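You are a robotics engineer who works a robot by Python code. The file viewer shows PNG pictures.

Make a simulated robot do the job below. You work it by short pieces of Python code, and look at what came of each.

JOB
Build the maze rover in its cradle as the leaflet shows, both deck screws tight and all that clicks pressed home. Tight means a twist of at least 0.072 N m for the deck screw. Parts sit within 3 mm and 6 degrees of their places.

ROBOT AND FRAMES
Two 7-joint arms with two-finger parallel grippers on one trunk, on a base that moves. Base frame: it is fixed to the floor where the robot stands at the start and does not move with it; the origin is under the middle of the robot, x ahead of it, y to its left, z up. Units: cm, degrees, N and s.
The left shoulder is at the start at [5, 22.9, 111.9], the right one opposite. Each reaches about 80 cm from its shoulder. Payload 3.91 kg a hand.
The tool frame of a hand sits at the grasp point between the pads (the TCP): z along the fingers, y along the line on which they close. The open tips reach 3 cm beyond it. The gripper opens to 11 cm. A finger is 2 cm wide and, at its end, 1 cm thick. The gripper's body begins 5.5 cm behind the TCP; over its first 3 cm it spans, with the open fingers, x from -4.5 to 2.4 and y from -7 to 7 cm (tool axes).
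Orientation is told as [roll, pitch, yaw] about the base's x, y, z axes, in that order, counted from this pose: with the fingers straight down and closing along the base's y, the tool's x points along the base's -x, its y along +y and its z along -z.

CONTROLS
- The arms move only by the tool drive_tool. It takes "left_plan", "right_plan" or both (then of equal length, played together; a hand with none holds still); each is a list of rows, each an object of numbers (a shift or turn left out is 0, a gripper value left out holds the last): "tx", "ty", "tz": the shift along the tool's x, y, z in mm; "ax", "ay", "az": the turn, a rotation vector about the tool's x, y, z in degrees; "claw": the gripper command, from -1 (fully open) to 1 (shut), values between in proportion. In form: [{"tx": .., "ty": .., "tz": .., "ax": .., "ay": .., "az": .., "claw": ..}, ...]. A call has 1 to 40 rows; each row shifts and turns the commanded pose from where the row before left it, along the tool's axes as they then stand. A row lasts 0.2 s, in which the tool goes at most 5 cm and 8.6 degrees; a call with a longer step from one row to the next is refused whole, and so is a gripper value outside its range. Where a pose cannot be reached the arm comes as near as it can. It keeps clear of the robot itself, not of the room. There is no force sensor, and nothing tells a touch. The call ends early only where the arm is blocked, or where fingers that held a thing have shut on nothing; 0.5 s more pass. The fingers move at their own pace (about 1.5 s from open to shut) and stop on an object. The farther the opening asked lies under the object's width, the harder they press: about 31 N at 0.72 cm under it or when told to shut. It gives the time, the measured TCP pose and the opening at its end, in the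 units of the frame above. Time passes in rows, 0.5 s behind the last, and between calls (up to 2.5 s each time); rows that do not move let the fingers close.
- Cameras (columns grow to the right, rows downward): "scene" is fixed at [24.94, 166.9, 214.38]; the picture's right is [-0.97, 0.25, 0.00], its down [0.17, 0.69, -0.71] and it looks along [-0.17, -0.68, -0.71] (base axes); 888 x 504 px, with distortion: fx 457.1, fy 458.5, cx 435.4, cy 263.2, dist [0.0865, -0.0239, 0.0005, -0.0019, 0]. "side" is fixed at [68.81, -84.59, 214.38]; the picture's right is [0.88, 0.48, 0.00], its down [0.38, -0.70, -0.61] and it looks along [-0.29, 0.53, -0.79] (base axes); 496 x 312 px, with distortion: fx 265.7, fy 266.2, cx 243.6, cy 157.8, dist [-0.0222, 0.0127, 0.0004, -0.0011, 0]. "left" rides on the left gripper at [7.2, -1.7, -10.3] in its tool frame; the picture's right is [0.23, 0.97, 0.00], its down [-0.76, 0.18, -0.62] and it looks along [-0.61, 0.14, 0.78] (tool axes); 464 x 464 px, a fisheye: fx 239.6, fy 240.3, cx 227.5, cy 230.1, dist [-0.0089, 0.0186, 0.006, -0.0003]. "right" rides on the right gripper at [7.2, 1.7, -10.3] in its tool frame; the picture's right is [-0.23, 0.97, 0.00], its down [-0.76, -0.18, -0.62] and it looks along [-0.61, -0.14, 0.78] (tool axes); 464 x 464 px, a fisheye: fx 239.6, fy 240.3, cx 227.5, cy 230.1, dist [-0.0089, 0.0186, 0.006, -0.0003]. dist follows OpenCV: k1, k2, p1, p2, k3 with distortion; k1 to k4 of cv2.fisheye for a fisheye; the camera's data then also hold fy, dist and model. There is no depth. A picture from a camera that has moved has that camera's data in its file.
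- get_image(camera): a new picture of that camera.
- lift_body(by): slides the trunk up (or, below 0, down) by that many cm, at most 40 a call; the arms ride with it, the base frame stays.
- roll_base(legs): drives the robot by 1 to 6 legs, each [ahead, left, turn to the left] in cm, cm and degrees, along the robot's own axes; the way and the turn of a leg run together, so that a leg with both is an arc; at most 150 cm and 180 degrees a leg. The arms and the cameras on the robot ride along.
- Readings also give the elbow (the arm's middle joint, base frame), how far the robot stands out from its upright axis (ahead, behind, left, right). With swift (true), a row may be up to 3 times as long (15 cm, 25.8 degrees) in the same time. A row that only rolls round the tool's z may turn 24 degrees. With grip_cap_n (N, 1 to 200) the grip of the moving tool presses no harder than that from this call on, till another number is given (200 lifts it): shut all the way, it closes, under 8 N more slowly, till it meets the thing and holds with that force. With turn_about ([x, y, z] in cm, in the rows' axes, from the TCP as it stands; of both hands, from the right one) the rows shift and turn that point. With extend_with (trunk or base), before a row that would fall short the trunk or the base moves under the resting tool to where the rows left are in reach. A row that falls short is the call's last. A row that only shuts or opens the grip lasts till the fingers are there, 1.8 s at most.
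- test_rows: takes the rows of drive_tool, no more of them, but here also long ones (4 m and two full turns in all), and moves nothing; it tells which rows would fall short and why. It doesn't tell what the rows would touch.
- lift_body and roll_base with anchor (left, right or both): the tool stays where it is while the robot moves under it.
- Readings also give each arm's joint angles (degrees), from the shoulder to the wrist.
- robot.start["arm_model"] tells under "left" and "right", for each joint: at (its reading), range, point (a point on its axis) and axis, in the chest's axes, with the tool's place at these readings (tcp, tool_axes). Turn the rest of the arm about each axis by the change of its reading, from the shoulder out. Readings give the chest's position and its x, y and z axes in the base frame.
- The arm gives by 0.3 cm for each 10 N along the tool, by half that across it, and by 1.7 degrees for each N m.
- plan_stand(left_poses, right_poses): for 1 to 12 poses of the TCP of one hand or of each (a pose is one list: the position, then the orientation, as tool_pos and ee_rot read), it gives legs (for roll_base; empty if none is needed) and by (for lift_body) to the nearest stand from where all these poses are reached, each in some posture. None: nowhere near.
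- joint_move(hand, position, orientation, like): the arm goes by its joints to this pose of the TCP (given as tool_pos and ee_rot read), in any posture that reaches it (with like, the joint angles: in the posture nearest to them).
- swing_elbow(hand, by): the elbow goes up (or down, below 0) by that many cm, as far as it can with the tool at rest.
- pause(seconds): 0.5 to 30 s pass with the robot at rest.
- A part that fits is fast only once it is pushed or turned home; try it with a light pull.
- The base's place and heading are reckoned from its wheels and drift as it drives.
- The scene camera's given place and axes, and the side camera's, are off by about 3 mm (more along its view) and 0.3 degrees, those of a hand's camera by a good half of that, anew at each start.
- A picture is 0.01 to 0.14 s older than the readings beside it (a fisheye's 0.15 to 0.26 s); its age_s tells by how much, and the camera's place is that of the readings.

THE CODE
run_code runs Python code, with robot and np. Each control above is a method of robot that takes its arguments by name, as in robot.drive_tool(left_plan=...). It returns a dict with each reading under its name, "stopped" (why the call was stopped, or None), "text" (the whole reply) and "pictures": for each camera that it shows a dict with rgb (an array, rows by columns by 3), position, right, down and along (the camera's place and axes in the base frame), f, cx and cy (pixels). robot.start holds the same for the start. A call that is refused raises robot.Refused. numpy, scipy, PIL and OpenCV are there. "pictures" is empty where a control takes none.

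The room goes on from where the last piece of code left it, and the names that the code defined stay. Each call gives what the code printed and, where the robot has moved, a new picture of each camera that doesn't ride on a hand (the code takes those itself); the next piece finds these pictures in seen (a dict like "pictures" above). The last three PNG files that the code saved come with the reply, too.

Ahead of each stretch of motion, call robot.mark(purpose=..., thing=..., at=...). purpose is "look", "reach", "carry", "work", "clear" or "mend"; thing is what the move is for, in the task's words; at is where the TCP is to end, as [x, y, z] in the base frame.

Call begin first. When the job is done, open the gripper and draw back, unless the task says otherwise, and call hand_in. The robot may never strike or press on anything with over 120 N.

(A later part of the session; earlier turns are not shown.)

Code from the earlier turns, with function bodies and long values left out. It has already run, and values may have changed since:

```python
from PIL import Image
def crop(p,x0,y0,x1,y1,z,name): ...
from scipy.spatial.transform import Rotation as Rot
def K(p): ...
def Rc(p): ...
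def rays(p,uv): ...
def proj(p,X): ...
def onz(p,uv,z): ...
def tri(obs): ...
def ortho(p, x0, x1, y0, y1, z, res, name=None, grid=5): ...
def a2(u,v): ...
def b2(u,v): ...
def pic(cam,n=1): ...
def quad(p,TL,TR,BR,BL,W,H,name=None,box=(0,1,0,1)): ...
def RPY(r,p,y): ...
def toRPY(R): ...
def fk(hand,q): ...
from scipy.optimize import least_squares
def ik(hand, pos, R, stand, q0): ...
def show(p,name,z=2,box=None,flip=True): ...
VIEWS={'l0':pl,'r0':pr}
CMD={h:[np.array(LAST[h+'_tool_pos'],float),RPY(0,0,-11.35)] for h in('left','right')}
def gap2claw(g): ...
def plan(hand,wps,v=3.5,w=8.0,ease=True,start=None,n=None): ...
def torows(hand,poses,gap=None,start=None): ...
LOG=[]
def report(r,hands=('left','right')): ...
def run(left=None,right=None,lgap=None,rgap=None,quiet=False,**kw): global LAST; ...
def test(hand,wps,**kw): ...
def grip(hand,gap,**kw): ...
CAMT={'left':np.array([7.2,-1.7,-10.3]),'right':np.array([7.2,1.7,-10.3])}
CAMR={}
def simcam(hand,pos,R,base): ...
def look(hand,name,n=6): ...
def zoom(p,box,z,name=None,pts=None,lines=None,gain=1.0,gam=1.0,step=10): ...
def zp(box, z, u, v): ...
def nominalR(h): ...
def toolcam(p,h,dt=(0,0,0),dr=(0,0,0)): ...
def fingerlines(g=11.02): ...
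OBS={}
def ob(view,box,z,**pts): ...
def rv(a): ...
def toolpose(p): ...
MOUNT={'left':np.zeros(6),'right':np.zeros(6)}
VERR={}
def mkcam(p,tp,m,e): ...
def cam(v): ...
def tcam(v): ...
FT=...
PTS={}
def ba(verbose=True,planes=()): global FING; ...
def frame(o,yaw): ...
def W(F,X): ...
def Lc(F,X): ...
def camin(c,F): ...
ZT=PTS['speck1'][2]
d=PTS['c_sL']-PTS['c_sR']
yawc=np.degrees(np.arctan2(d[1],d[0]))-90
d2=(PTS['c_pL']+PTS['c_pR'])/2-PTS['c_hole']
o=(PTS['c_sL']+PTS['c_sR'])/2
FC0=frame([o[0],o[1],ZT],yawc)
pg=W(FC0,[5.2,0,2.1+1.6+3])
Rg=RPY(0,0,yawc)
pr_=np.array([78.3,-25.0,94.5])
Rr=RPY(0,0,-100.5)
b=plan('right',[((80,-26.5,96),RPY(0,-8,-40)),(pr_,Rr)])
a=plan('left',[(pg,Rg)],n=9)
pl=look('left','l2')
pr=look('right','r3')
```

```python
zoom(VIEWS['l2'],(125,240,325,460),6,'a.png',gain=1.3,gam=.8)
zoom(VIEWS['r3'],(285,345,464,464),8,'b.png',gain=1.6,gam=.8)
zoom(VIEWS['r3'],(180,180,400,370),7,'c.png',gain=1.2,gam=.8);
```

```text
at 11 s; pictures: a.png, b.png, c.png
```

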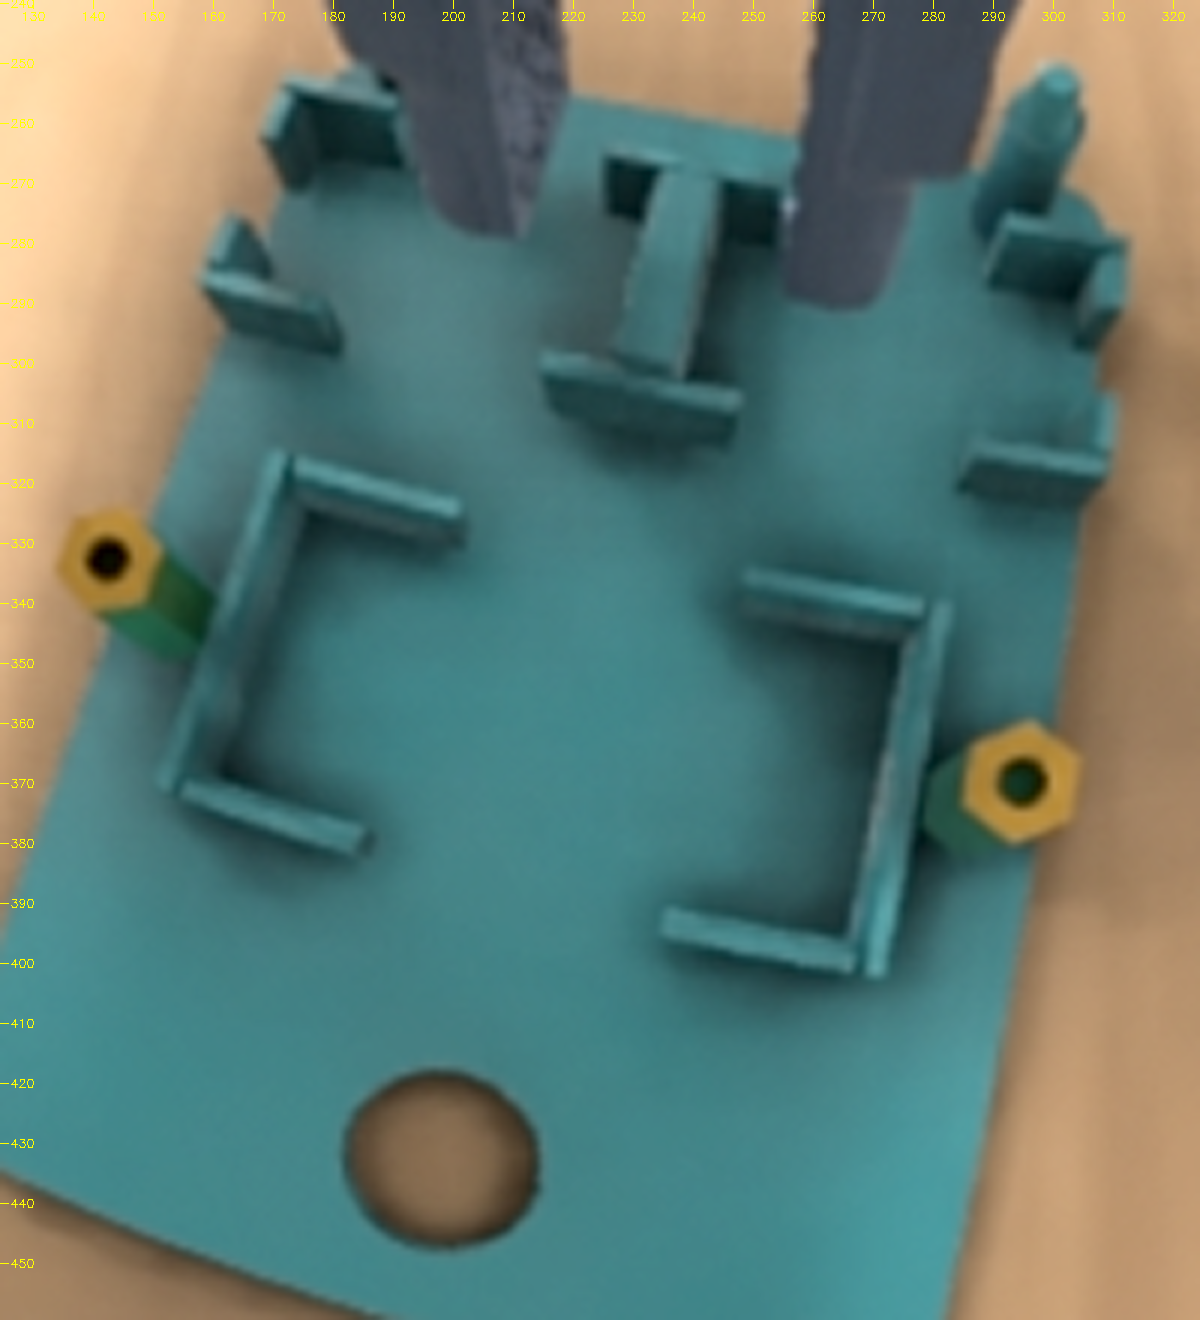

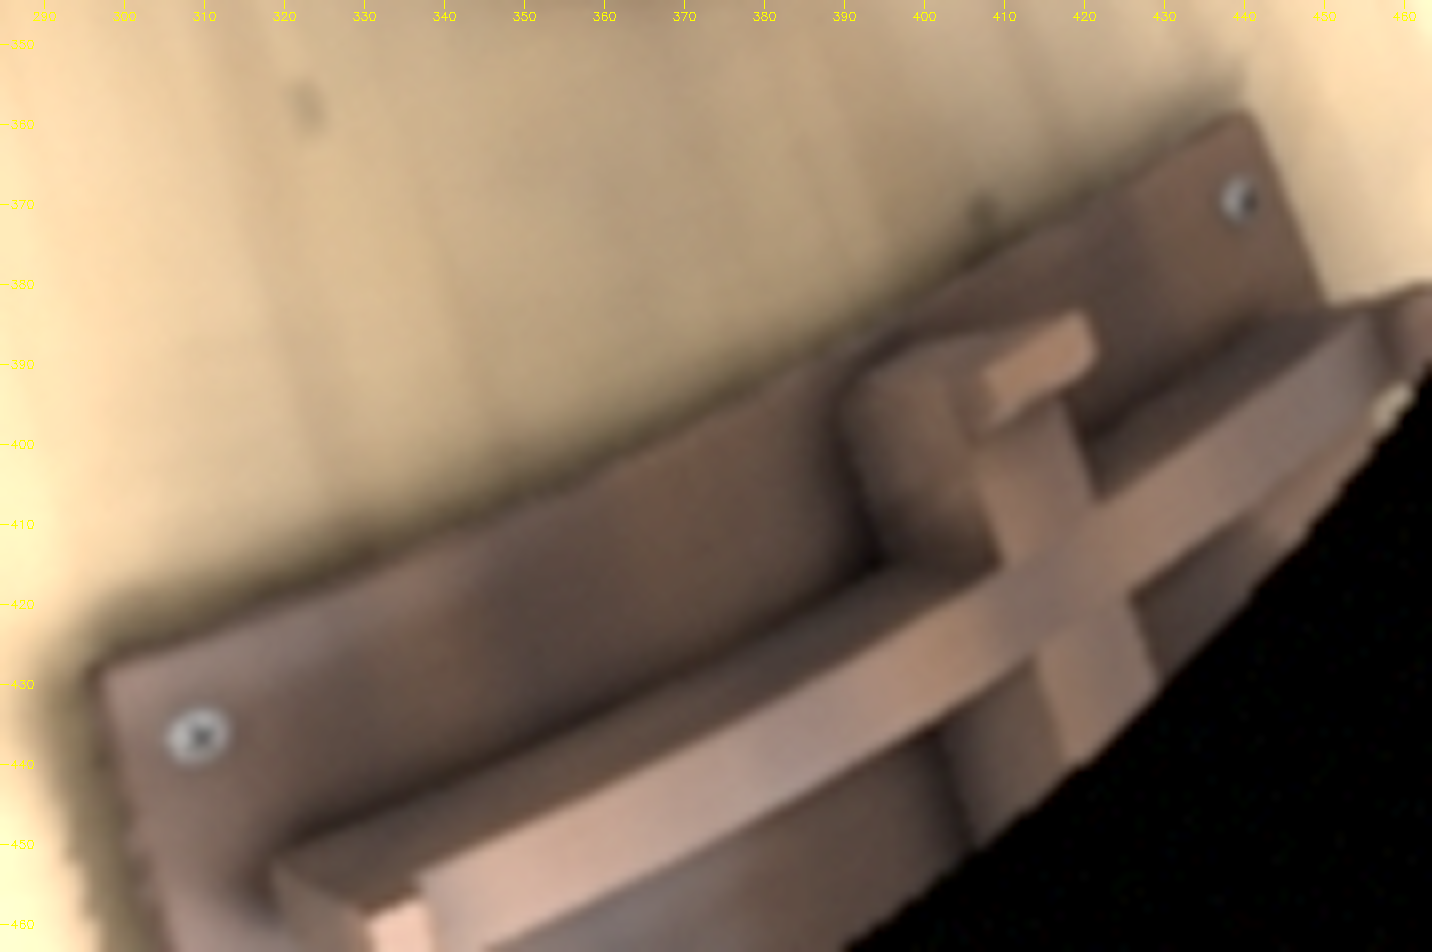

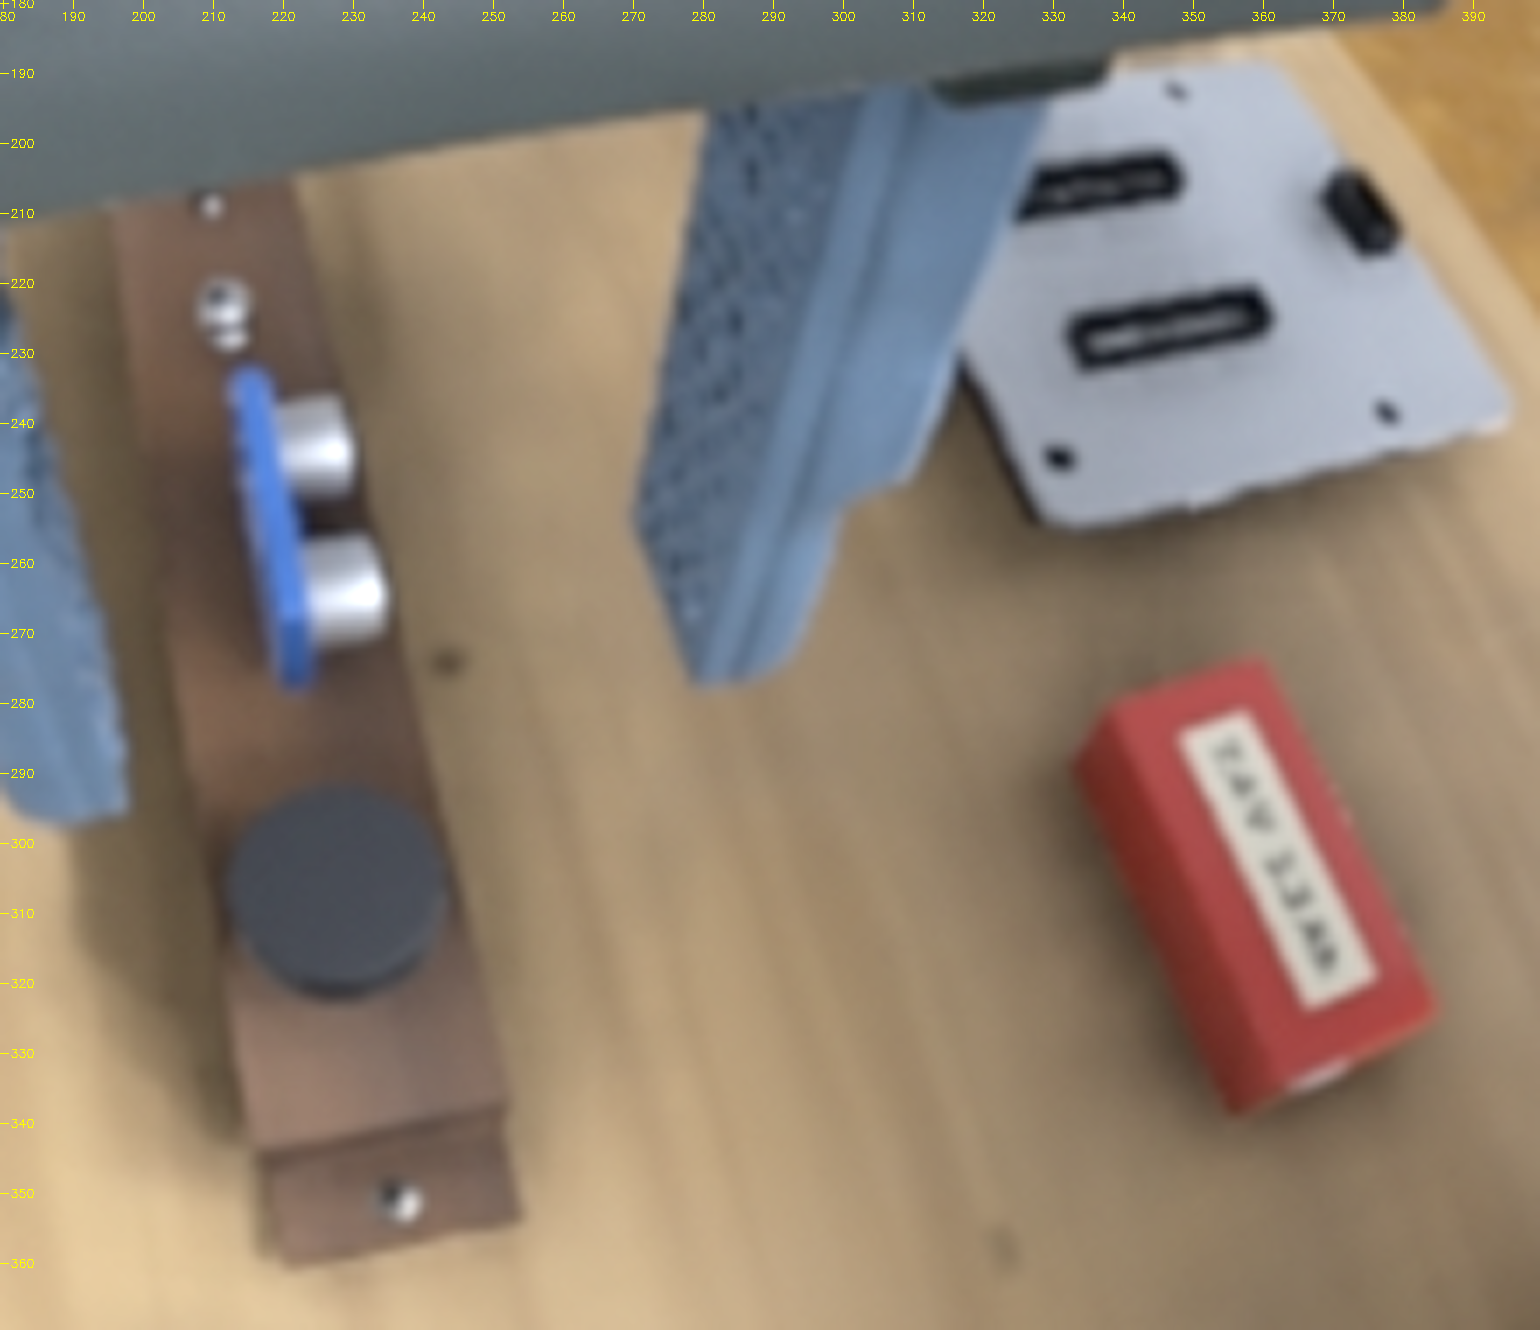

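```python
ob('l2',(125,240),6,c_sL=(108,559),c_sR=(1022,782),c_hole=(440,1160),c_pR=(1058,80),c_I=(668,263),c_f1=(541,359),c_f2=(741,396),c_f3=(606,150),c_b1=(460,506),c_b2=(745,576),c_b3=(363,841),c_b4=(663,921))
ob('l1',(140,275),7,c_f1=(540,397),c_f2=(686,433),c_f3=(593,224),c_b1=(475,502),c_b2=(685,562),c_b3=(393,748),c_b4=(615,814))
ob('r3',(285,345),8,k_FR=(198,736),k_NR=(1240,200),speck2=(307,106),k_cFR=(98,672),speck5=(984,214),k_x1=(1001,564),k_x2=(1098,503),k_x3=(1131,597),k_x4=(1032,661),k_sR=(1038,368))
ob('r0',(175,280),9,speck5=(882,699),k_x1=(668,516),k_x2=(697,594),k_x3=(626,609),k_x4=(597,536))
ob('l0',(330,295),9,k_x1=(617,655),k_x2=(617,740),k_x3=(572,738),k_x4=(573,653),k_sR=(724,688))
ob('r3',(180,180),7,castor=(335,886),rk1=(398,1200),speck6=(447,662),scr1=(222,298),scr1b=(230,338),scr2b=(211,206),sen_R=(249,369),sen_L=(291,611))
ob('l0',(330,295),9,speck6=(1106,266))
ob('r2',(300,370),9,scr1=(904,411),scr1b=(863,478),scr2b=(1137,286),scr2=(1176,216),sen_R=(695,518),sen_L=(114,798))
ba(planes=['speck'])
zoom(VIEWS['r0'],(275,230,415,365),9,'a.png',gain=1.2,gam=.8);
```

```text
cost 42.6 dof 96 
mountL [-0.03  0.02  0.08 -0.08  0.19 -0.1 ] [0.05 0.04 0.07 0.1  0.12 0.09] 
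mountR [-0.04 -0.1  -0.08 -0.11 -0.02 -0.2 ] [0.05 0.04 0.07 0.11 0.12 0.11] fing [0.93 5.54 2.99]
l0 [0.01 0.01 0.01 0.02 0.03 0.  ]
l1 [-0.   -0.   -0.01 -0.01  0.02  0.  ]
l2 [ 0.   -0.02 -0.01 -0.   -0.    0.01]
r0 [-0.01  0.02  0.01  0.08 -0.05 -0.2 ]
r2 [-0.01  0.01 -0.   -0.01  0.    0.  ]
r3 [ 0.01 -0.02  0.    0.04  0.    0.26]
c_sL [72.31 45.17 82.74] {'l1': 0.1, 'l0': 0.1, 'l2': 0.1}
c_sR [80.9  41.89 82.77] {'l1': 0.1, 'l0': 0.2, 'l2': 0.0}
c_hole [74.77 38.77 80.23] {'l1': 0.4, 'l0': 0.1, 'r0': 0.1, 'l2': 0.2}
speck1 [81.43 52.53 79.89] {'l1': 0.1, 'l0': 0.2}
c_pL [75.57 52.13 83.16] {'l1': 0.3, 'l0': 0.7}
c_pR [83.01 49.16 83.44] {'l1': 0.1, 'l0': 0.3, 'l2': 0.0}
c_I [78.46 48.37 81.88] {'l1': 0.0, 'l0': 0.6, 'l2': 0.2}
rk2 [88.35 43.08 80.26] {'l0': 0.6, 'l1': 0.3}
w1 [64.57 22.07 81.67] {'r0': 0.0, 'l0': 0.0}
w2 [93.7  21.1  81.66] {'r0': 0.1, 'l0': 0.1}
star [79.93 20.33 81.94] {'r0': 0.0, 'l0': 0.0}
k_FL [78.77 -0.58 80.96] {'r0': 0.2, 'l0': 0.2}
k_FR [ 76.79 -11.23  80.67] {'r0': 0.4, 'r3': 0.2}
k_NL [61.85  2.75 80.82] {'r0': 0.3, 'l0': 0.3}
k_NR [59.75 -7.77 80.79] {'r0': 0.5, 'l0': 0.4, 'r3': 0.1}
k_nL [61.89  0.28 84.18] {'r0': 0.1, 'l0': 0.1}
k_nR [60.82 -5.6  84.08] {'r0': 0.1, 'l0': 0.1}
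speck2 [ 71.52 -17.63  79.89] {'r0': 0.3, 'l0': 0.1, 'r3': 0.1}
k_cFL [80.08  0.25 80.32] {'r0': 0.2, 'l0': 0.2}
k_cFR [ 77.47 -12.54  80.54] {'r0': 0.4, 'l0': 0.4, 'r3': 0.0}
rk1 [ 79.39 -22.34  80.28] {'l0': 0.5, 'r3': 0.2}
castor [ 78.6  -26.41  82.72] {'l0': 0.4, 'r3': 0.1}
speck3 [81.3  12.48 79.89] {'l0': 0.0, 'r0': 0.0}
speck4 [86.98 17.97 79.89] {'l0': 0.0, 'r0': 0.0}
sd_tip [99.16 48.85 80.21] {'r0': 0.1, 'l1': 0.1}
mA1 [88.29 36.   81.76] {'l1': 0.2, 'l0': 0.4}
mA2 [90.42 36.37 82.14] {'l1': 0.1, 'l0': 0.2}
mA3 [90.72 34.55 82.2 ] {'l1': 0.2, 'l0': 0.4}
mA4 [88.46 34.1  82.01] {'l1': 0.0, 'l0': 0.0}
c_f1 [76.94 47.28 82.08] {'l2': 0.1, 'l1': 0.2}
c_f2 [78.99 46.5  82.23] {'l2': 0.0, 'l1': 0.0}
c_f3 [77.95 50.11 81.61] {'l2': 0.1, 'l1': 0.1}
c_b1 [75.86 45.88 81.5 ] {'l2': 0.0, 'l1': 0.0}
c_b2 [78.8  44.76 81.31] {'l2': 0.0, 'l1': 0.0}
c_b3 [74.29 42.39 80.2 ] {'l2': 0.2, 'l1': 0.3}
c_b4 [77.41 41.19 79.54] {'l2': 0.2, 'l1': 0.3}
speck5 [ 63.25 -10.35  79.89] {'r3': 0.1, 'r0': 0.2}
k_x1 [68.04 -7.67 83.31] {'r3': 0.2, 'r0': 0.4, 'l0': 0.2}
k_x2 [66.38 -7.34 83.3 ] {'r3': 0.3, 'r0': 0.8, 'l0': 1.0}
k_x3 [66.68 -6.06 83.38] {'r3': 0.2, 'r0': 0.4, 'l0': 1.2}
k_x4 [68.3  -6.36 83.31] {'r3': 0.2, 'r0': 0.8, 'l0': 0.5}
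k_sR [66.77 -9.67 84.17] {'r3': 0.1, 'l0': 0.3}
speck6 [ 74.98 -30.49  79.89] {'r3': 0.2, 'l0': 0.5}
scr1 [ 76.47 -36.71  83.37] {'r3': 0.1, 'r2': 0.1}
scr1b [ 76.39 -36.73  82.22] {'r3': 0.3, 'r2': 0.2}
scr2b [ 75.74 -39.64  82.6 ] {'r3': 0.0, 'r2': 0.0}
sen_R [ 76.87 -34.16  84.6 ] {'r3': 0.4, 'r2': 0.2}
sen_L [ 77.78 -29.92  84.38] {'r3': 0.0, 'r2': 0.0}
at 11 s; pictures: a.png
```

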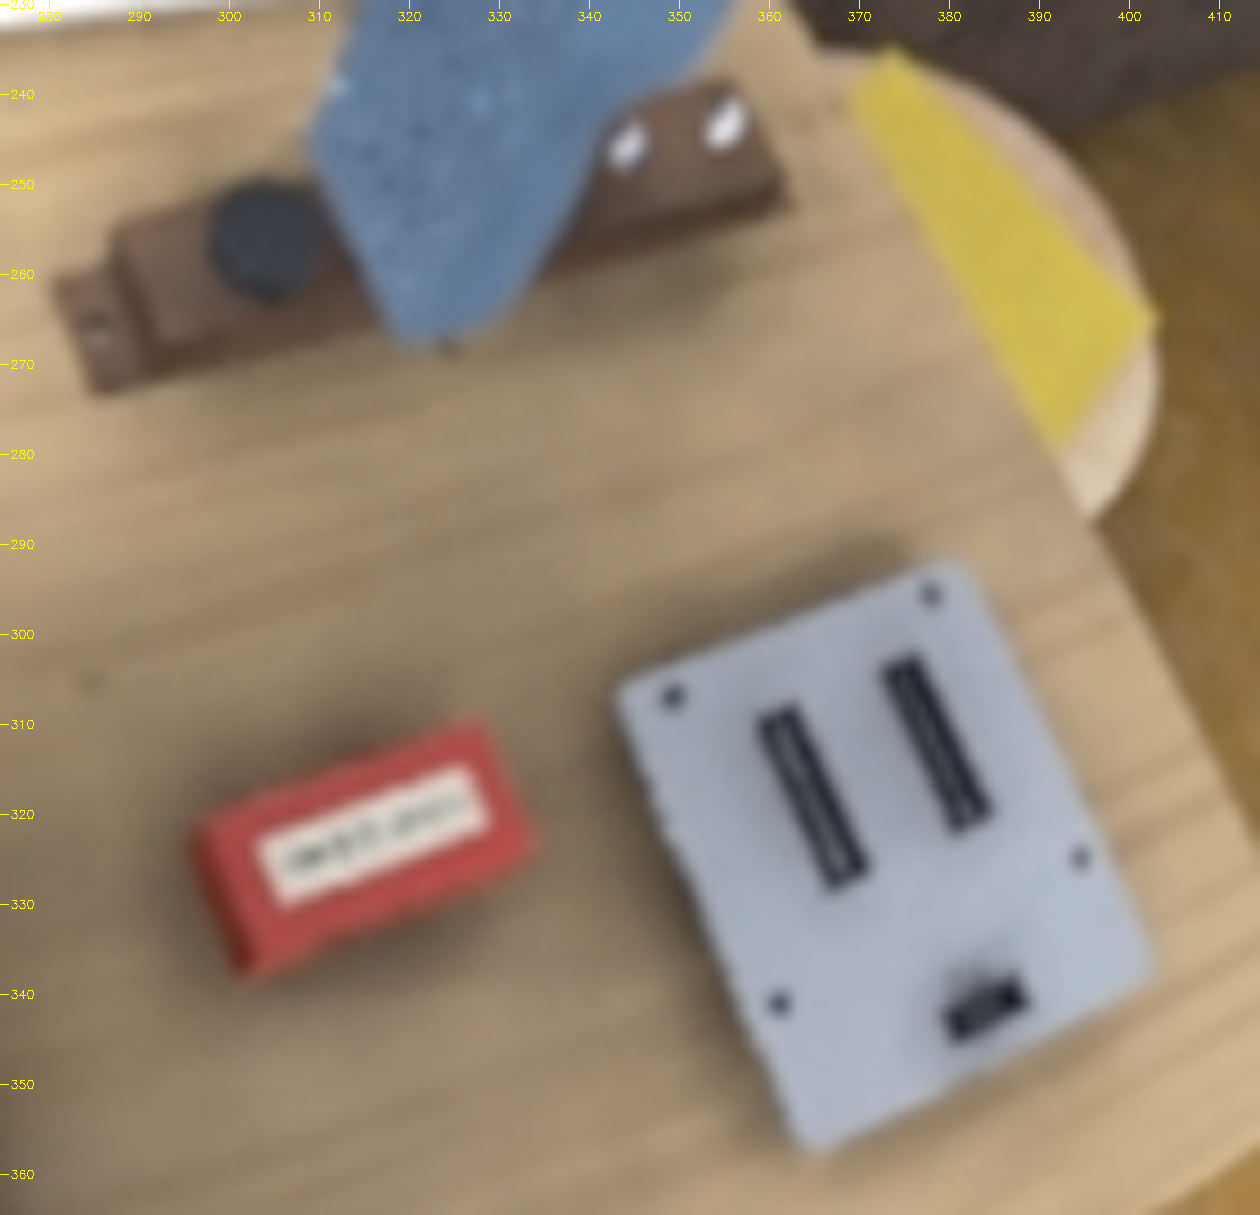

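```python
for n in ('c_f1','c_f2','c_f3','c_b1','c_b2','c_b3','c_b4','k_x2','k_x3'): OBS.pop(n); PTS.pop(n)
ob('r0',(275,230),9,rk1=(99,329),castor=(268,234),d_pL=(673,697),d_pR=(931,594),d_sL=(779,1003),d_sR=(1081,858),b1=(255,841),b2=(466,763),b3=(493,827),b4=(282,910),d_sock=(986,1010))
ob('r3',(180,180),7,d_pL=(1060,458),d_sL=(1386,412),d_sR=(1175,91),b1=(1308,1011),b2=(1177,735),b3=(1245,708),b4=(1379,974),d_sock=(1362,209))
ob('l0',(330,295),9,b1=(936,656),b2=(1084,645),b3=(1091,703),b4=(944,722))
ba(planes=['speck'],verbose=('d_','b','castor','k_'))
ZT=PTS['speck1'][2]
def fitframe(model,z=None):
    A=np.array([v[:2] for v in model.values()],float); B=np.array([PTS[n][:2] for n in model])
    a=A-A.mean(0); b=B-B.mean(0); th=np.arctan2((a[:,0]*b[:,1]-a[:,1]*b[:,0]).sum(),(a*b).sum())
    F=frame([0,0,0],np.degrees(th)); o=B.mean(0)-F[1][:2,:2]@A.mean(0)
    if z is None: z=np.mean([PTS[n][2]-model[n][2] for n in model])
    F=frame([o[0],o[1],z],np.degrees(th)); print('frame',F[0].round(2),round(np.degrees(th),2),{n:list(Lc(F,PTS[n]).round(2)) for n in model}); return F
def yawof(F): return np.degrees(np.arctan2(F[1][1,0],F[1][0,0]))
np.set_printoptions(legacy='1.25')
FK=fitframe({'k_FL':(9.25,5.4),'k_FR':(9.25,-5.4),'k_NL':(-8.05,5.4),'k_NR':(-8.05,-5.4)},z=83.33)
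print({n:list(Lc(FK,PTS[n]).round(2)) for n in PTS if n.startswith('k_')})
CM={'c_sL':(0,4.6,2.9),'c_sR':(0,-4.6,2.9),'c_hole':(-5.1,0,.3),'c_pR':(7.55,-4,3.6)}
FC0=fitframe(CM,z=ZT)
ims=[ortho(camin(cam(v),FK),-10,11,-7.5,7.5,0.8,36,grid=1) for v in('r0','l0','r3')]
Image.fromarray((np.clip((np.hstack(ims)/255.)**.8*1.6,0,1)*255).astype(np.uint8)).save('a.png')
```

```text
cost 33.6 dof 103 
mountL [-0.02  0.02  0.08 -0.08  0.18 -0.08] [0.05 0.04 0.07 0.1  0.12 0.09] 
mountR [-0.03 -0.09 -0.08 -0.08 -0.05 -0.18] [0.05 0.04 0.06 0.12 0.12 0.1 ] fing [0.93 5.54 2.99]
l0 [-0.    0.01  0.01  0.02  0.03 -0.01]
l1 [-0.   -0.01 -0.01 -0.02  0.02  0.01]
l2 [ 0.01 -0.01 -0.01  0.01 -0.01  0.01]
r0 [-0.01  0.01 -0.01  0.12 -0.04 -0.19]
r2 [-0.01  0.    0.   -0.01  0.    0.01]
r3 [ 0.02 -0.01  0.02  0.02  0.04  0.21]
k_FL [78.77 -0.58 80.95] {'r0': 0.1, 'l0': 0.1}
k_FR [ 76.8  -11.23  80.66] {'r0': 0.4, 'r3': 0.2}
k_NL [61.84  2.75 80.79] {'r0': 0.3, 'l0': 0.3}
k_NR [59.74 -7.75 80.8 ] {'r0': 0.6, 'l0': 0.4, 'r3': 0.1}
k_nL [61.88  0.28 84.16] {'r0': 0.1, 'l0': 0.1}
k_nR [60.81 -5.6  84.05] {'r0': 0.2, 'l0': 0.2}
k_cFL [80.07  0.25 80.32] {'r0': 0.2, 'l0': 0.2}
k_cFR [ 77.47 -12.53  80.53] {'r0': 0.3, 'l0': 0.3, 'r3': 0.0}
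castor [ 78.6  -26.38  82.78] {'l0': 0.4, 'r3': 0.3, 'r0': 0.4}
k_x1 [68.04 -7.65 83.31] {'r3': 0.1, 'r0': 0.4, 'l0': 0.3}
k_x4 [68.3  -6.34 83.3 ] {'r3': 0.2, 'r0': 0.7, 'l0': 0.6}
k_sR [66.76 -9.64 84.16] {'r3': 0.2, 'l0': 0.4}
d_pL [ 64.03 -28.49  82.27] {'r0': 0.0, 'r3': 0.0}
d_sL [ 56.86 -26.42  82.31] {'r0': 0.1, 'r3': 0.1}
d_sR [ 55.06 -35.32  82.38] {'r0': 0.2, 'r3': 0.1}
b1 [ 66.1  -18.17  82.02] {'r0': 0.1, 'r3': 0.1, 'l0': 0.2}
b2 [ 65.3  -23.17  82.1 ] {'r0': 0.5, 'r3': 0.3, 'l0': 0.1}
b3 [ 63.8  -22.98  82.04] {'r0': 0.3, 'r3': 0.2, 'l0': 0.2}
b4 [ 64.53 -17.97  81.94] {'r0': 0.3, 'r3': 0.1, 'l0': 0.1}
d_sock [ 53.82 -30.44  82.87] {'r0': 0.0, 'r3': 0.0}
frame [68.7  -4.08 83.33] -11.21 {'k_FL': [9.19, 5.39, -2.38], 'k_FR': [9.33, -5.43, -2.67], 'k_NL': [-8.06, 5.37, -2.54], 'k_NR': [-8.07, -5.33, -2.53]}
{'k_FL': [9.19, 5.39, -2.38], 'k_NL': [-8.06, 5.37, -2.54], 'k_NR': [-8.07, -5.33, -2.53], 'k_nL': [-7.54, 2.96, 0.83], 'k_nR': [-7.45, -3.02, 0.72], 'k_cFL': [10.31, 6.46, -3.01], 'k_cFR': [10.25, -6.58, -2.8], 'k_FR': [9.33, -5.43, -2.67], 'k_x1': [0.05, -3.63, -0.02], 'k_x4': [0.05, -2.29, -0.03], 'k_sR': [-0.82, -5.83, 0.83]}
frame [76.59 43.53 79.89] 69.1 {'c_sL': [0.0, 4.58, 2.87], 'c_sR': [0.01, -4.61, 2.89], 'c_hole': [-5.09, 0.01, 0.33], 'c_pR': [7.52, -3.99, 3.59]}
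at 11 s; pictures: a.png
```

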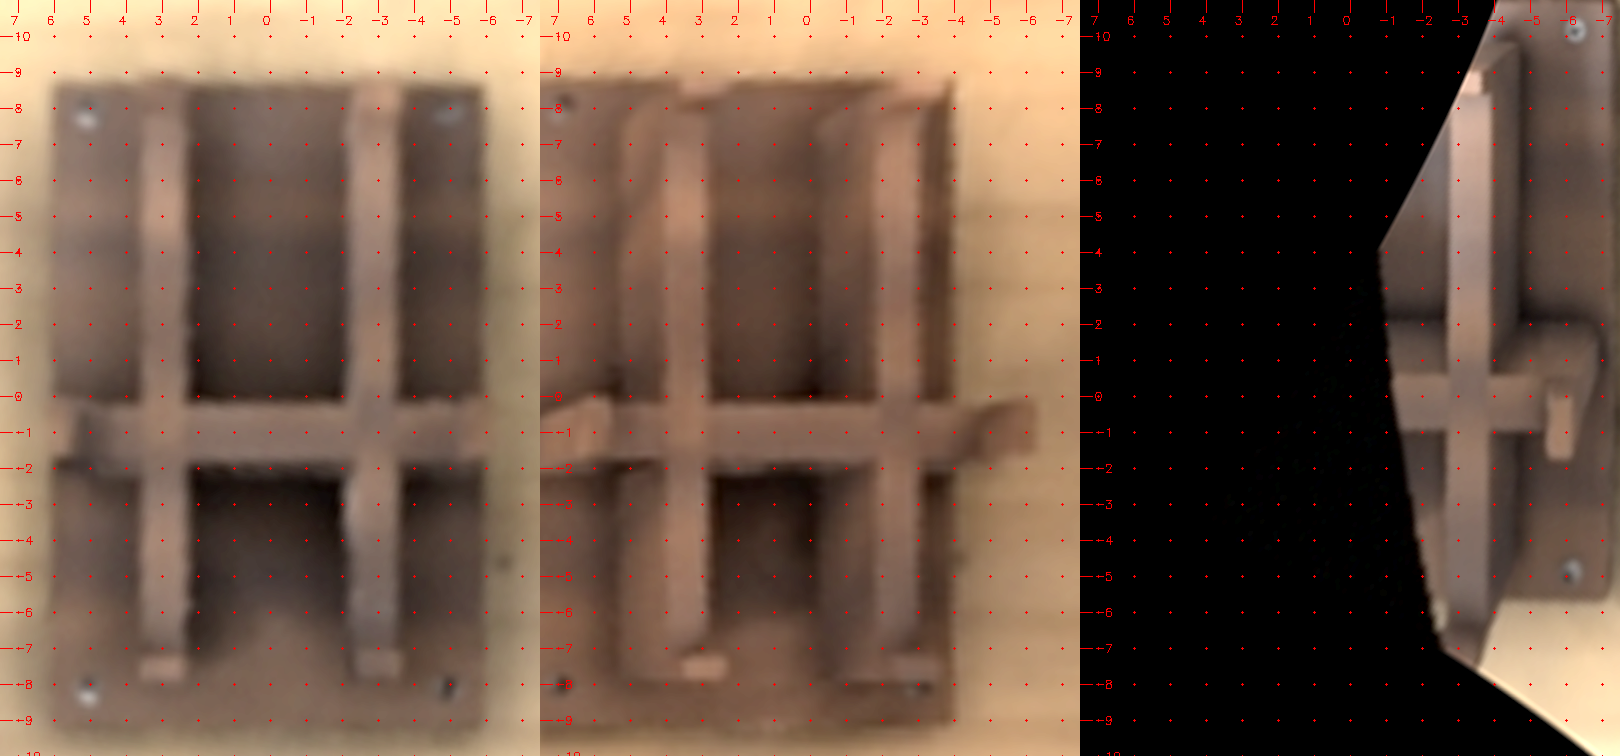

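```python
def sync(v,g=.6,quiet=False):
    h=VIEWS[v]['hand']; pos,R=cam(v)['tool']; c=VIEWS[v]['cmd']
    dp=pos-c[0]; dr=Rot.from_matrix(R@c[1].T).as_rotvec(degrees=True)
    CMD[h]=[CMD[h][0]+g*dp,rv(g*dr)@CMD[h][1]]; VIEWS[v]['cmd']=(c[0]+g*dp,rv(g*dr)@c[1])
    if not quiet: print('sync',v,dp.round(2),dr.round(2))
sync('l2',.8); sync('r3',.6)
def fl(p): return [round(float(x),2) for x in p]
pg=W(FC0,[5.2,0,0.85+3]); Rg=RPY(0,0,yawof(FC0))
pc=PTS['castor']+[0,0,4.2]; Rr=RPY(0,0,-101)
robot.mark(purpose='reach',thing='the chassis',at=fl(pg))
b=plan('right',[(pc,Rr)],v=2.5); a=plan('left',[(pg,Rg)],v=1.5,n=len(b))
r=run(a,b,rgap=4.4)
r=grip('left',0)
pl=look('left','l3'); pr=look('right','r4')
ortho(camin(cam('l3'),FC0),-8,10,-7,7,0.3,55,'a.png',grid=1);
def circ(c,r,R=np.eye(3),n=33):
    t=np.linspace(0,2*np.pi,n); return np.array(c)+np.c_[r*np.cos(t),r*np.sin(t),0*t]@R.T
zoom(cam('r4'),(170,180,320,360),7,'b.png',lines=[circ(PTS['castor'],1.5)],gam=.8,gain=1.2);
```

```text
sync l2 [ 0.03  0.02 -0.09] [ 0.04  0.09 -0.28]
sync r3 [0.07 0.05 0.1 ] [-0.14  0.08  0.28]
t 11.9 stopped: None chest [38.77, 17.38, 112.0]
left pos [78.38, 48.32, 83.78] rot [0.0, 0.0, 69.4] gap 2.55 | meas-cmd [-0.07 -0.07  0.04] [-0.  -0.   0.3] q [92.1, 87.0, -110.9, 122.2, 79.8, -74.1, 117.4]
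right pos [78.76, -26.47, 86.91] rot [0.0, 0.4, -101.0] gap 4.36 | meas-cmd [ 0.16 -0.09 -0.07] [ 0.4 -0.1 -0. ] q [94.4, 60.7, -106.8, 93.1, -88.2, 76.8, -58.5]
["left joints allow a turn about the tool's z of: [290.0, -50.0]", "right joints allow a turn about the tool's z of: [230.0, -110.0]"]
t 12.7 stopped: None chest [38.77, 17.39, 112.0]
left pos [78.38, 48.32, 83.78] rot [0.0, 0.0, 69.4] gap 0.65 | meas-cmd [-0.07 -0.07  0.04] [-0.  -0.   0.3] q [92.0, 87.0, -110.9, 122.2, 79.8, -74.1, 117.4]
["left joints allow a turn about the tool's z of: [290.0, -50.0]"]
l3 cam in cmd frame [  7.25  -1.77 -10.26] rot [-0.   -0.05  0.2 ]
r4 cam in cmd frame [  7.31   1.86 -10.3 ] rot [ 0.3  -0.1   0.01]
at 13 s; pictures: scene, side, a.png, b.png
```

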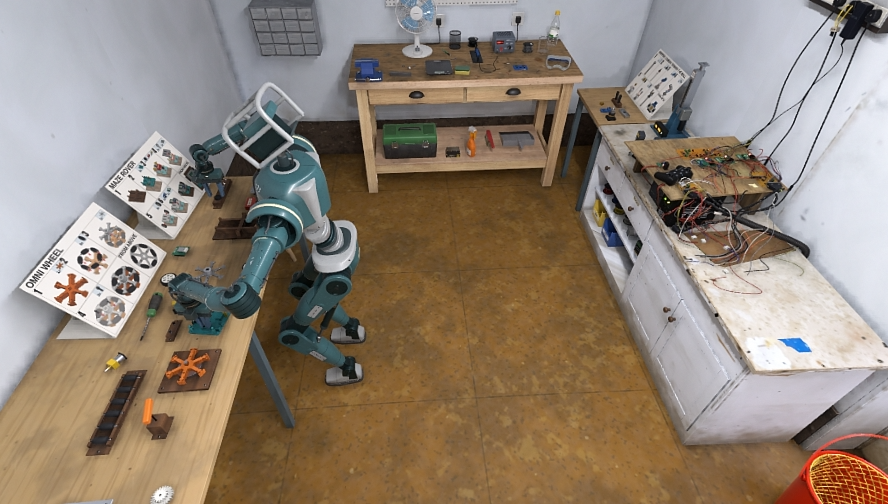

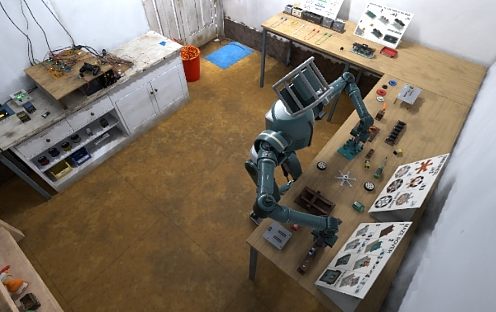

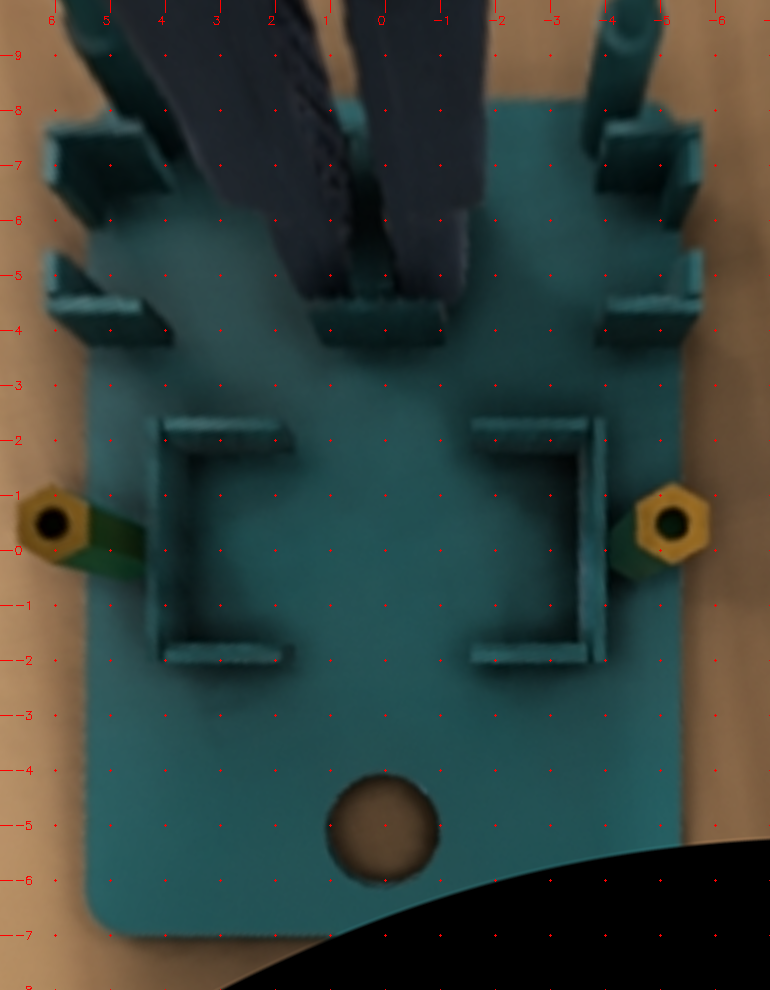

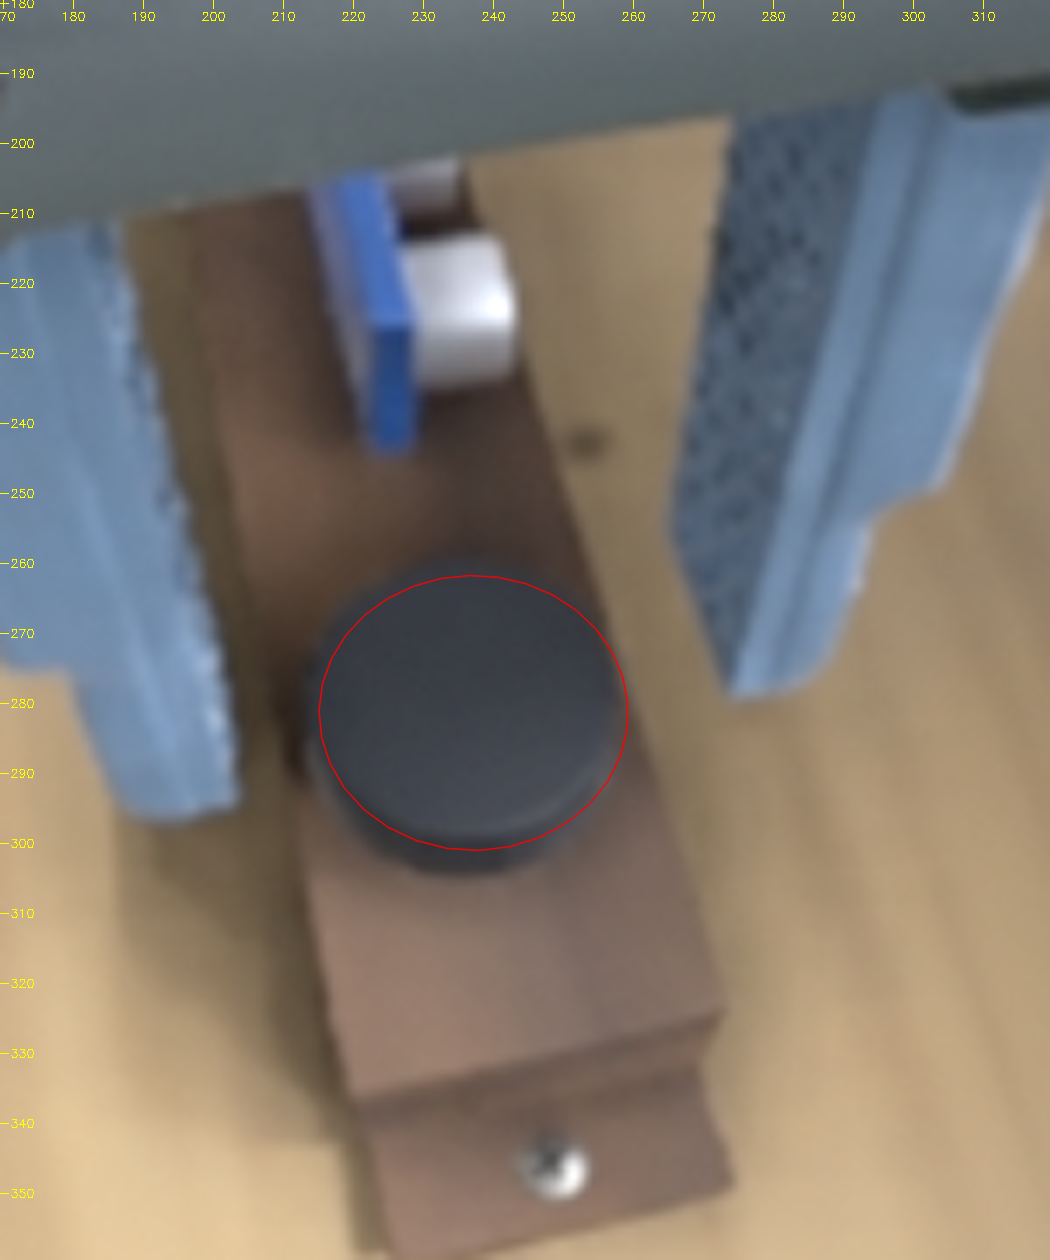

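```python
def inhand(v,F):
    pos,R=cam(v)['tool']; return (R.T@(F[0]-pos),R.T@F[1])
def toolfor(G,F):  # tool pose so that held thing (G in tool) is at frame F
    R=F[1]@G[1].T; return (F[0]-R@G[0],R)
def off(F,d): return (W(F,d),F[1])
Gc=inhand('l3',FC0); print(Gc[0])
p1,R1=toolfor(Gc,off(FK,[0,0,1.6]))
p0,R0=CMD['left']
wps=[(p0+[0,-0.3,3.5],R0),(p0+[-1,-8,7.5],RPY(0,0,55)),(p1+[1,6,2.5],RPY(0,0,-5)),(p1,R1)]
test('left',wps)
robot.mark(purpose='carry',thing='the chassis',at=fl(toolfor(Gc,FK)[0]))
r=run(plan('left',wps))
pl=look('left','l4')
pos,R=cam('l4')['tool']; Fh=(pos+R@Gc[0],R@Gc[1]); print(Lc(FK,Fh[0]),yawof(Fh)-yawof(FK))
a=ortho(camin(cam('l4'),Fh),-8,11,-8,8,0.3,50,grid=1); b=ortho(camin(cam('l4'),FK),-8,11,-8,8,0.83,50,grid=1)
Image.fromarray((np.clip((np.hstack([a,b])/255.)**.8*1.4,0,1)*255).astype(np.uint8)).save('a.png')
zoom(cam('l4'),(60,190,400,464),4,'b.png',pts=[PTS[n] for n in('k_FL','k_FR','k_sR')],gam=.8,gain=1.3);
```

```text
[5.12924372 0.0255846  3.84953126]
every row is in reach
t 17.0 stopped: None chest [38.78, 17.38, 111.98]
left pos [73.84, -5.16, 88.62] rot [-0.1, -0.1, -11.1] gap 0.65 | meas-cmd [ 0.11 -0.08 -0.16] [-0.1 -0.1 -0.1] q [90.3, -12.5, -98.3, 73.9, 92.5, -82.0, 86.6]
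["left joints allow a turn about the tool's z of: [250.0, -80.0]"]
l4 cam in cmd frame [  7.07  -1.72 -10.15] rot [-0.09 -0.13 -0.07]
[ 0.14741706 -0.04450474  1.44067313] -0.10035975944875553
at 17 s; pictures: scene, side, a.png, b.png
```

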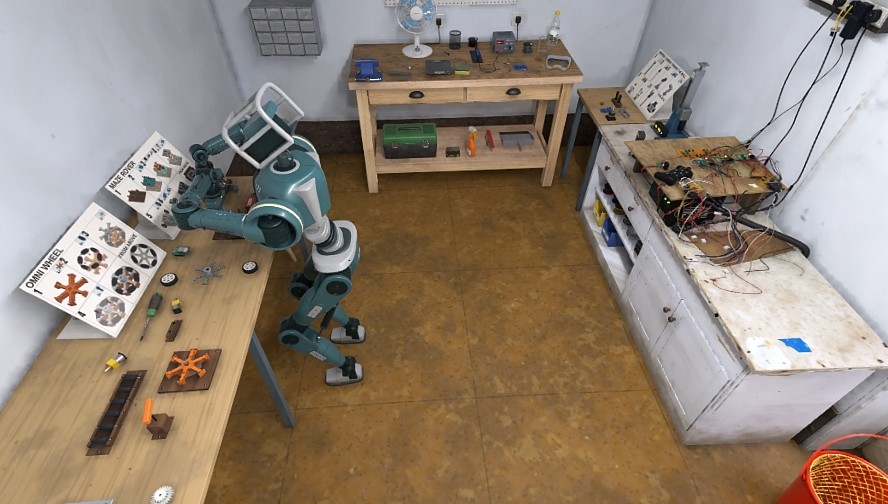

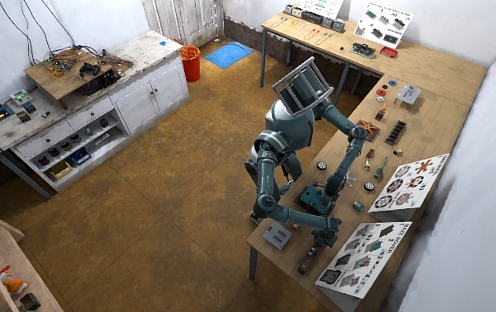

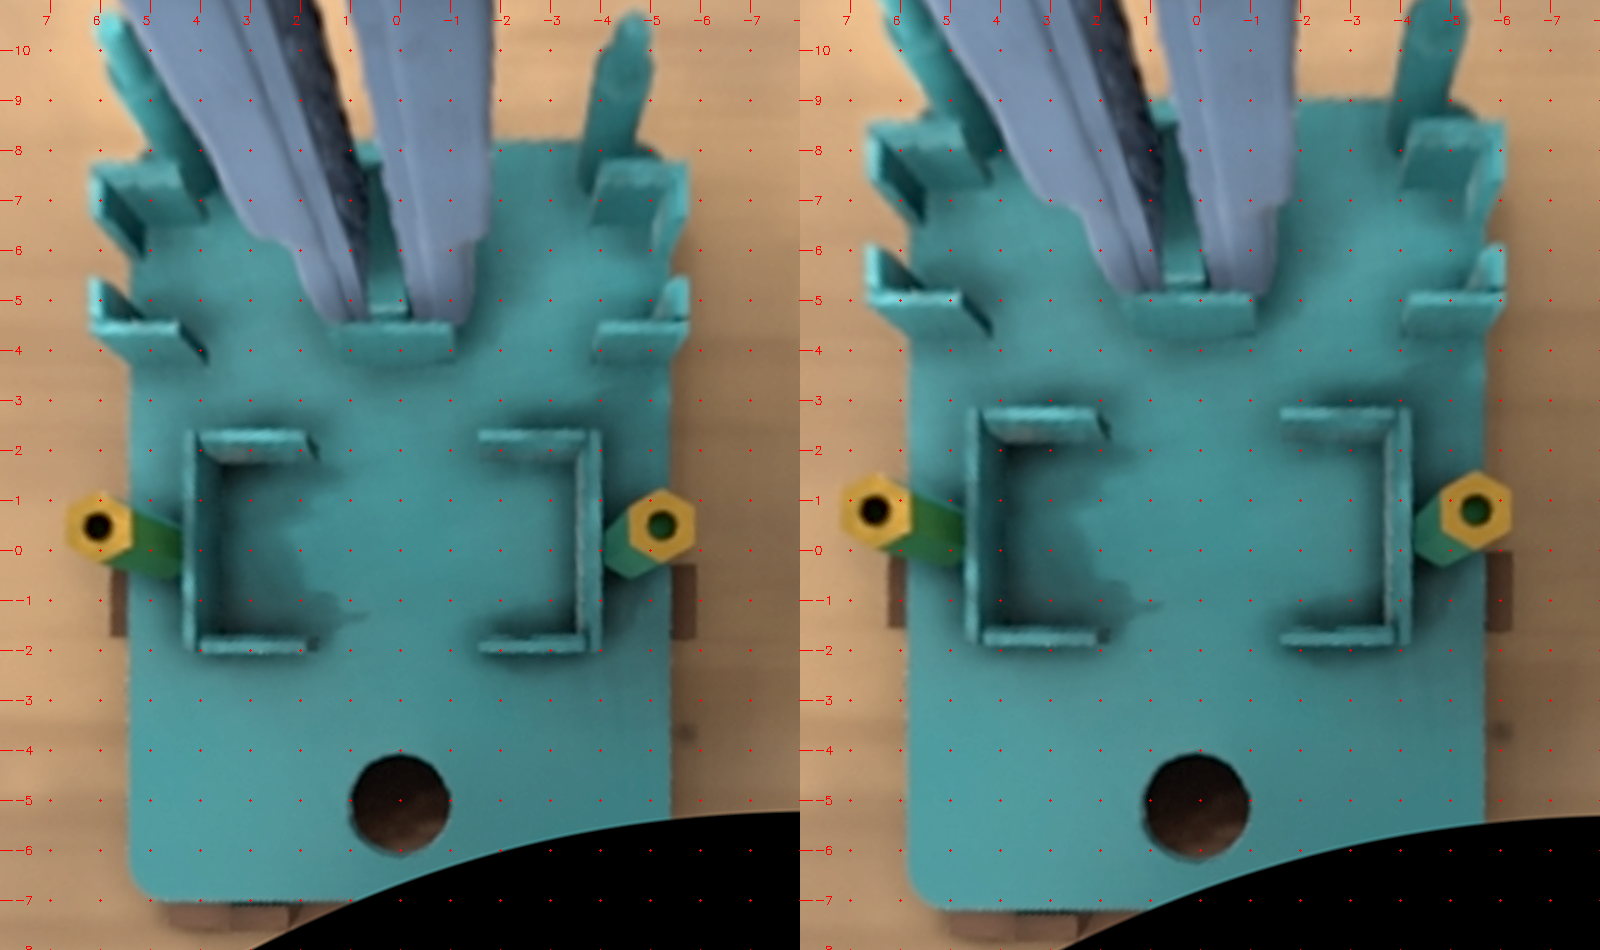

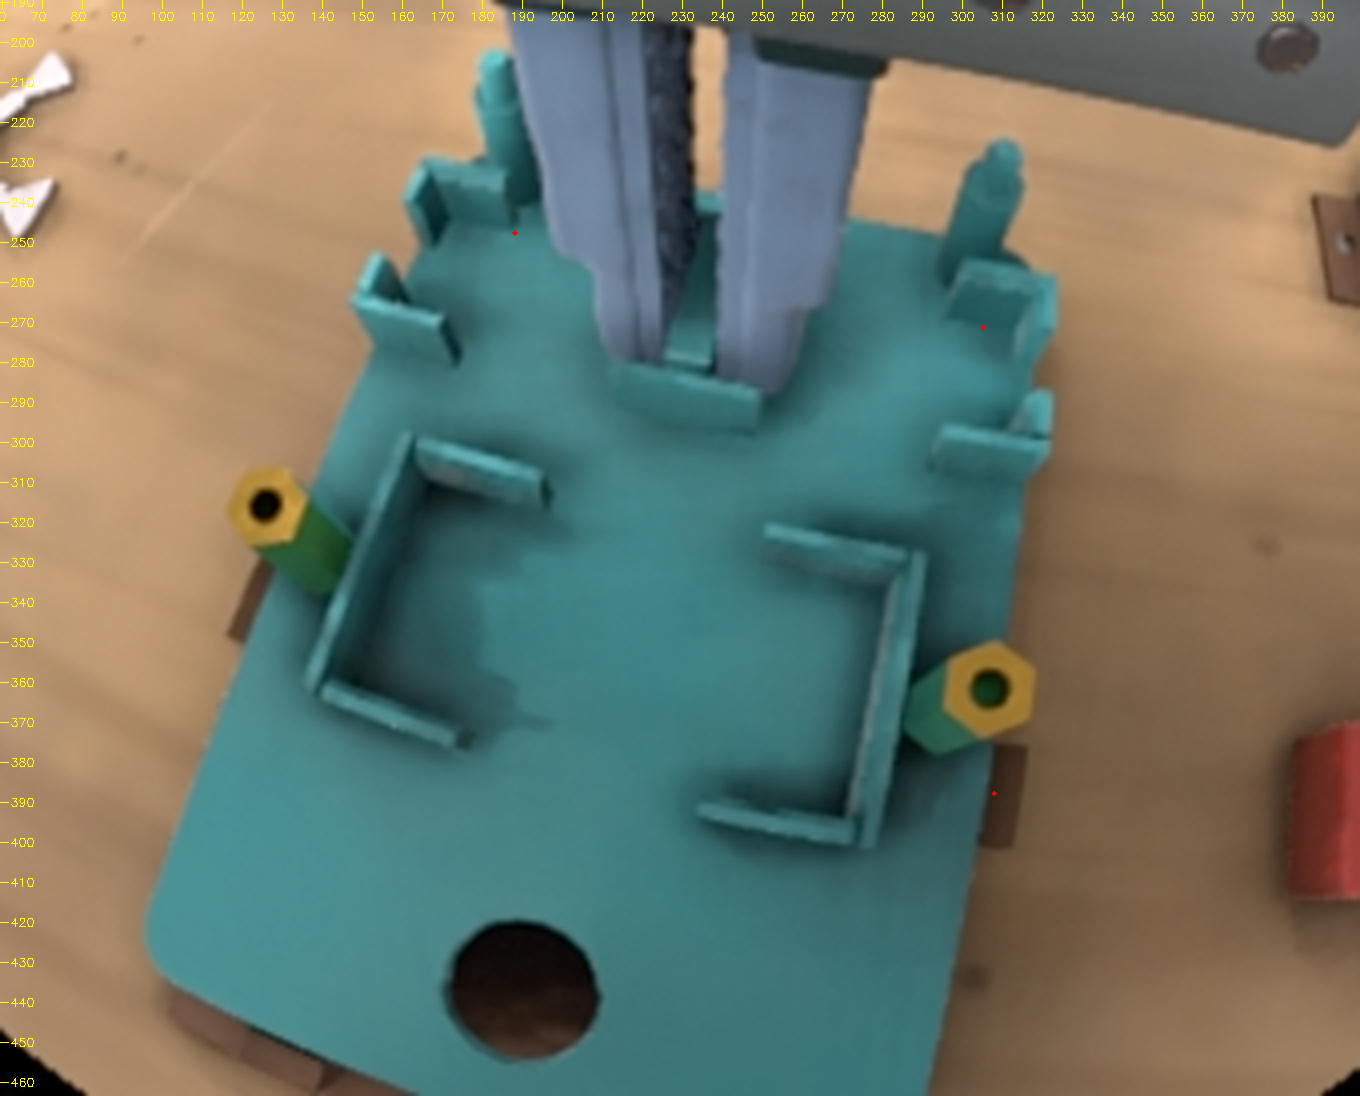

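```python
ob('l4',(60,190),4,speck2=(1266,545),speck5=(974,977),speck3=(120,157),rk1=(1346,241))
sync('l4',.8)
p1,R1=toolfor(Gc,off(FK,[0,-.02,-0.05]))
r=run(plan('left',[(p1,R1)],v=.7))
pl=look('left','l5')
pos,R=cam('l5')['tool']; Fh=(pos+R@Gc[0],R@Gc[1]); print(Lc(FK,Fh[0]),yawof(Fh)-yawof(FK))
a=ortho(camin(cam('l5'),Fh),-8,11,-8,8,0.3,50,grid=1); b=ortho(camin(cam('l5'),FK),-8,11,-8,8,0.83,50,grid=1)
def bright(im,name,g=1.4): Image.fromarray((np.clip((im/255.)**.8*g,0,1)*255).astype(np.uint8)).save(name)
bright(np.hstack([a,b]),'a.png')
```

```text
sync l4 [ 0.13 -0.07 -0.15] [-0.09 -0.1  -0.1 ]
t 18.0 stopped: None chest [38.77, 17.37, 111.98]
left pos [73.75, -5.05, 87.36] rot [-0.1, -0.2, -10.8] gap 0.65 | meas-cmd [0.03 0.05 0.23] [-0.1 -0.2  0.2] q [88.8, -12.2, -99.2, 74.3, 91.3, -80.9, 87.0]
["left joints allow a turn about the tool's z of: [250.0, -80.0]"]
l5 cam in cmd frame [  7.16  -1.58 -10.44] rot [-0.13 -0.01  0.05]
[0.04177757 0.04736098 0.13034374] 0.10557015058642882
at 18 s; pictures: scene, side, a.png
```

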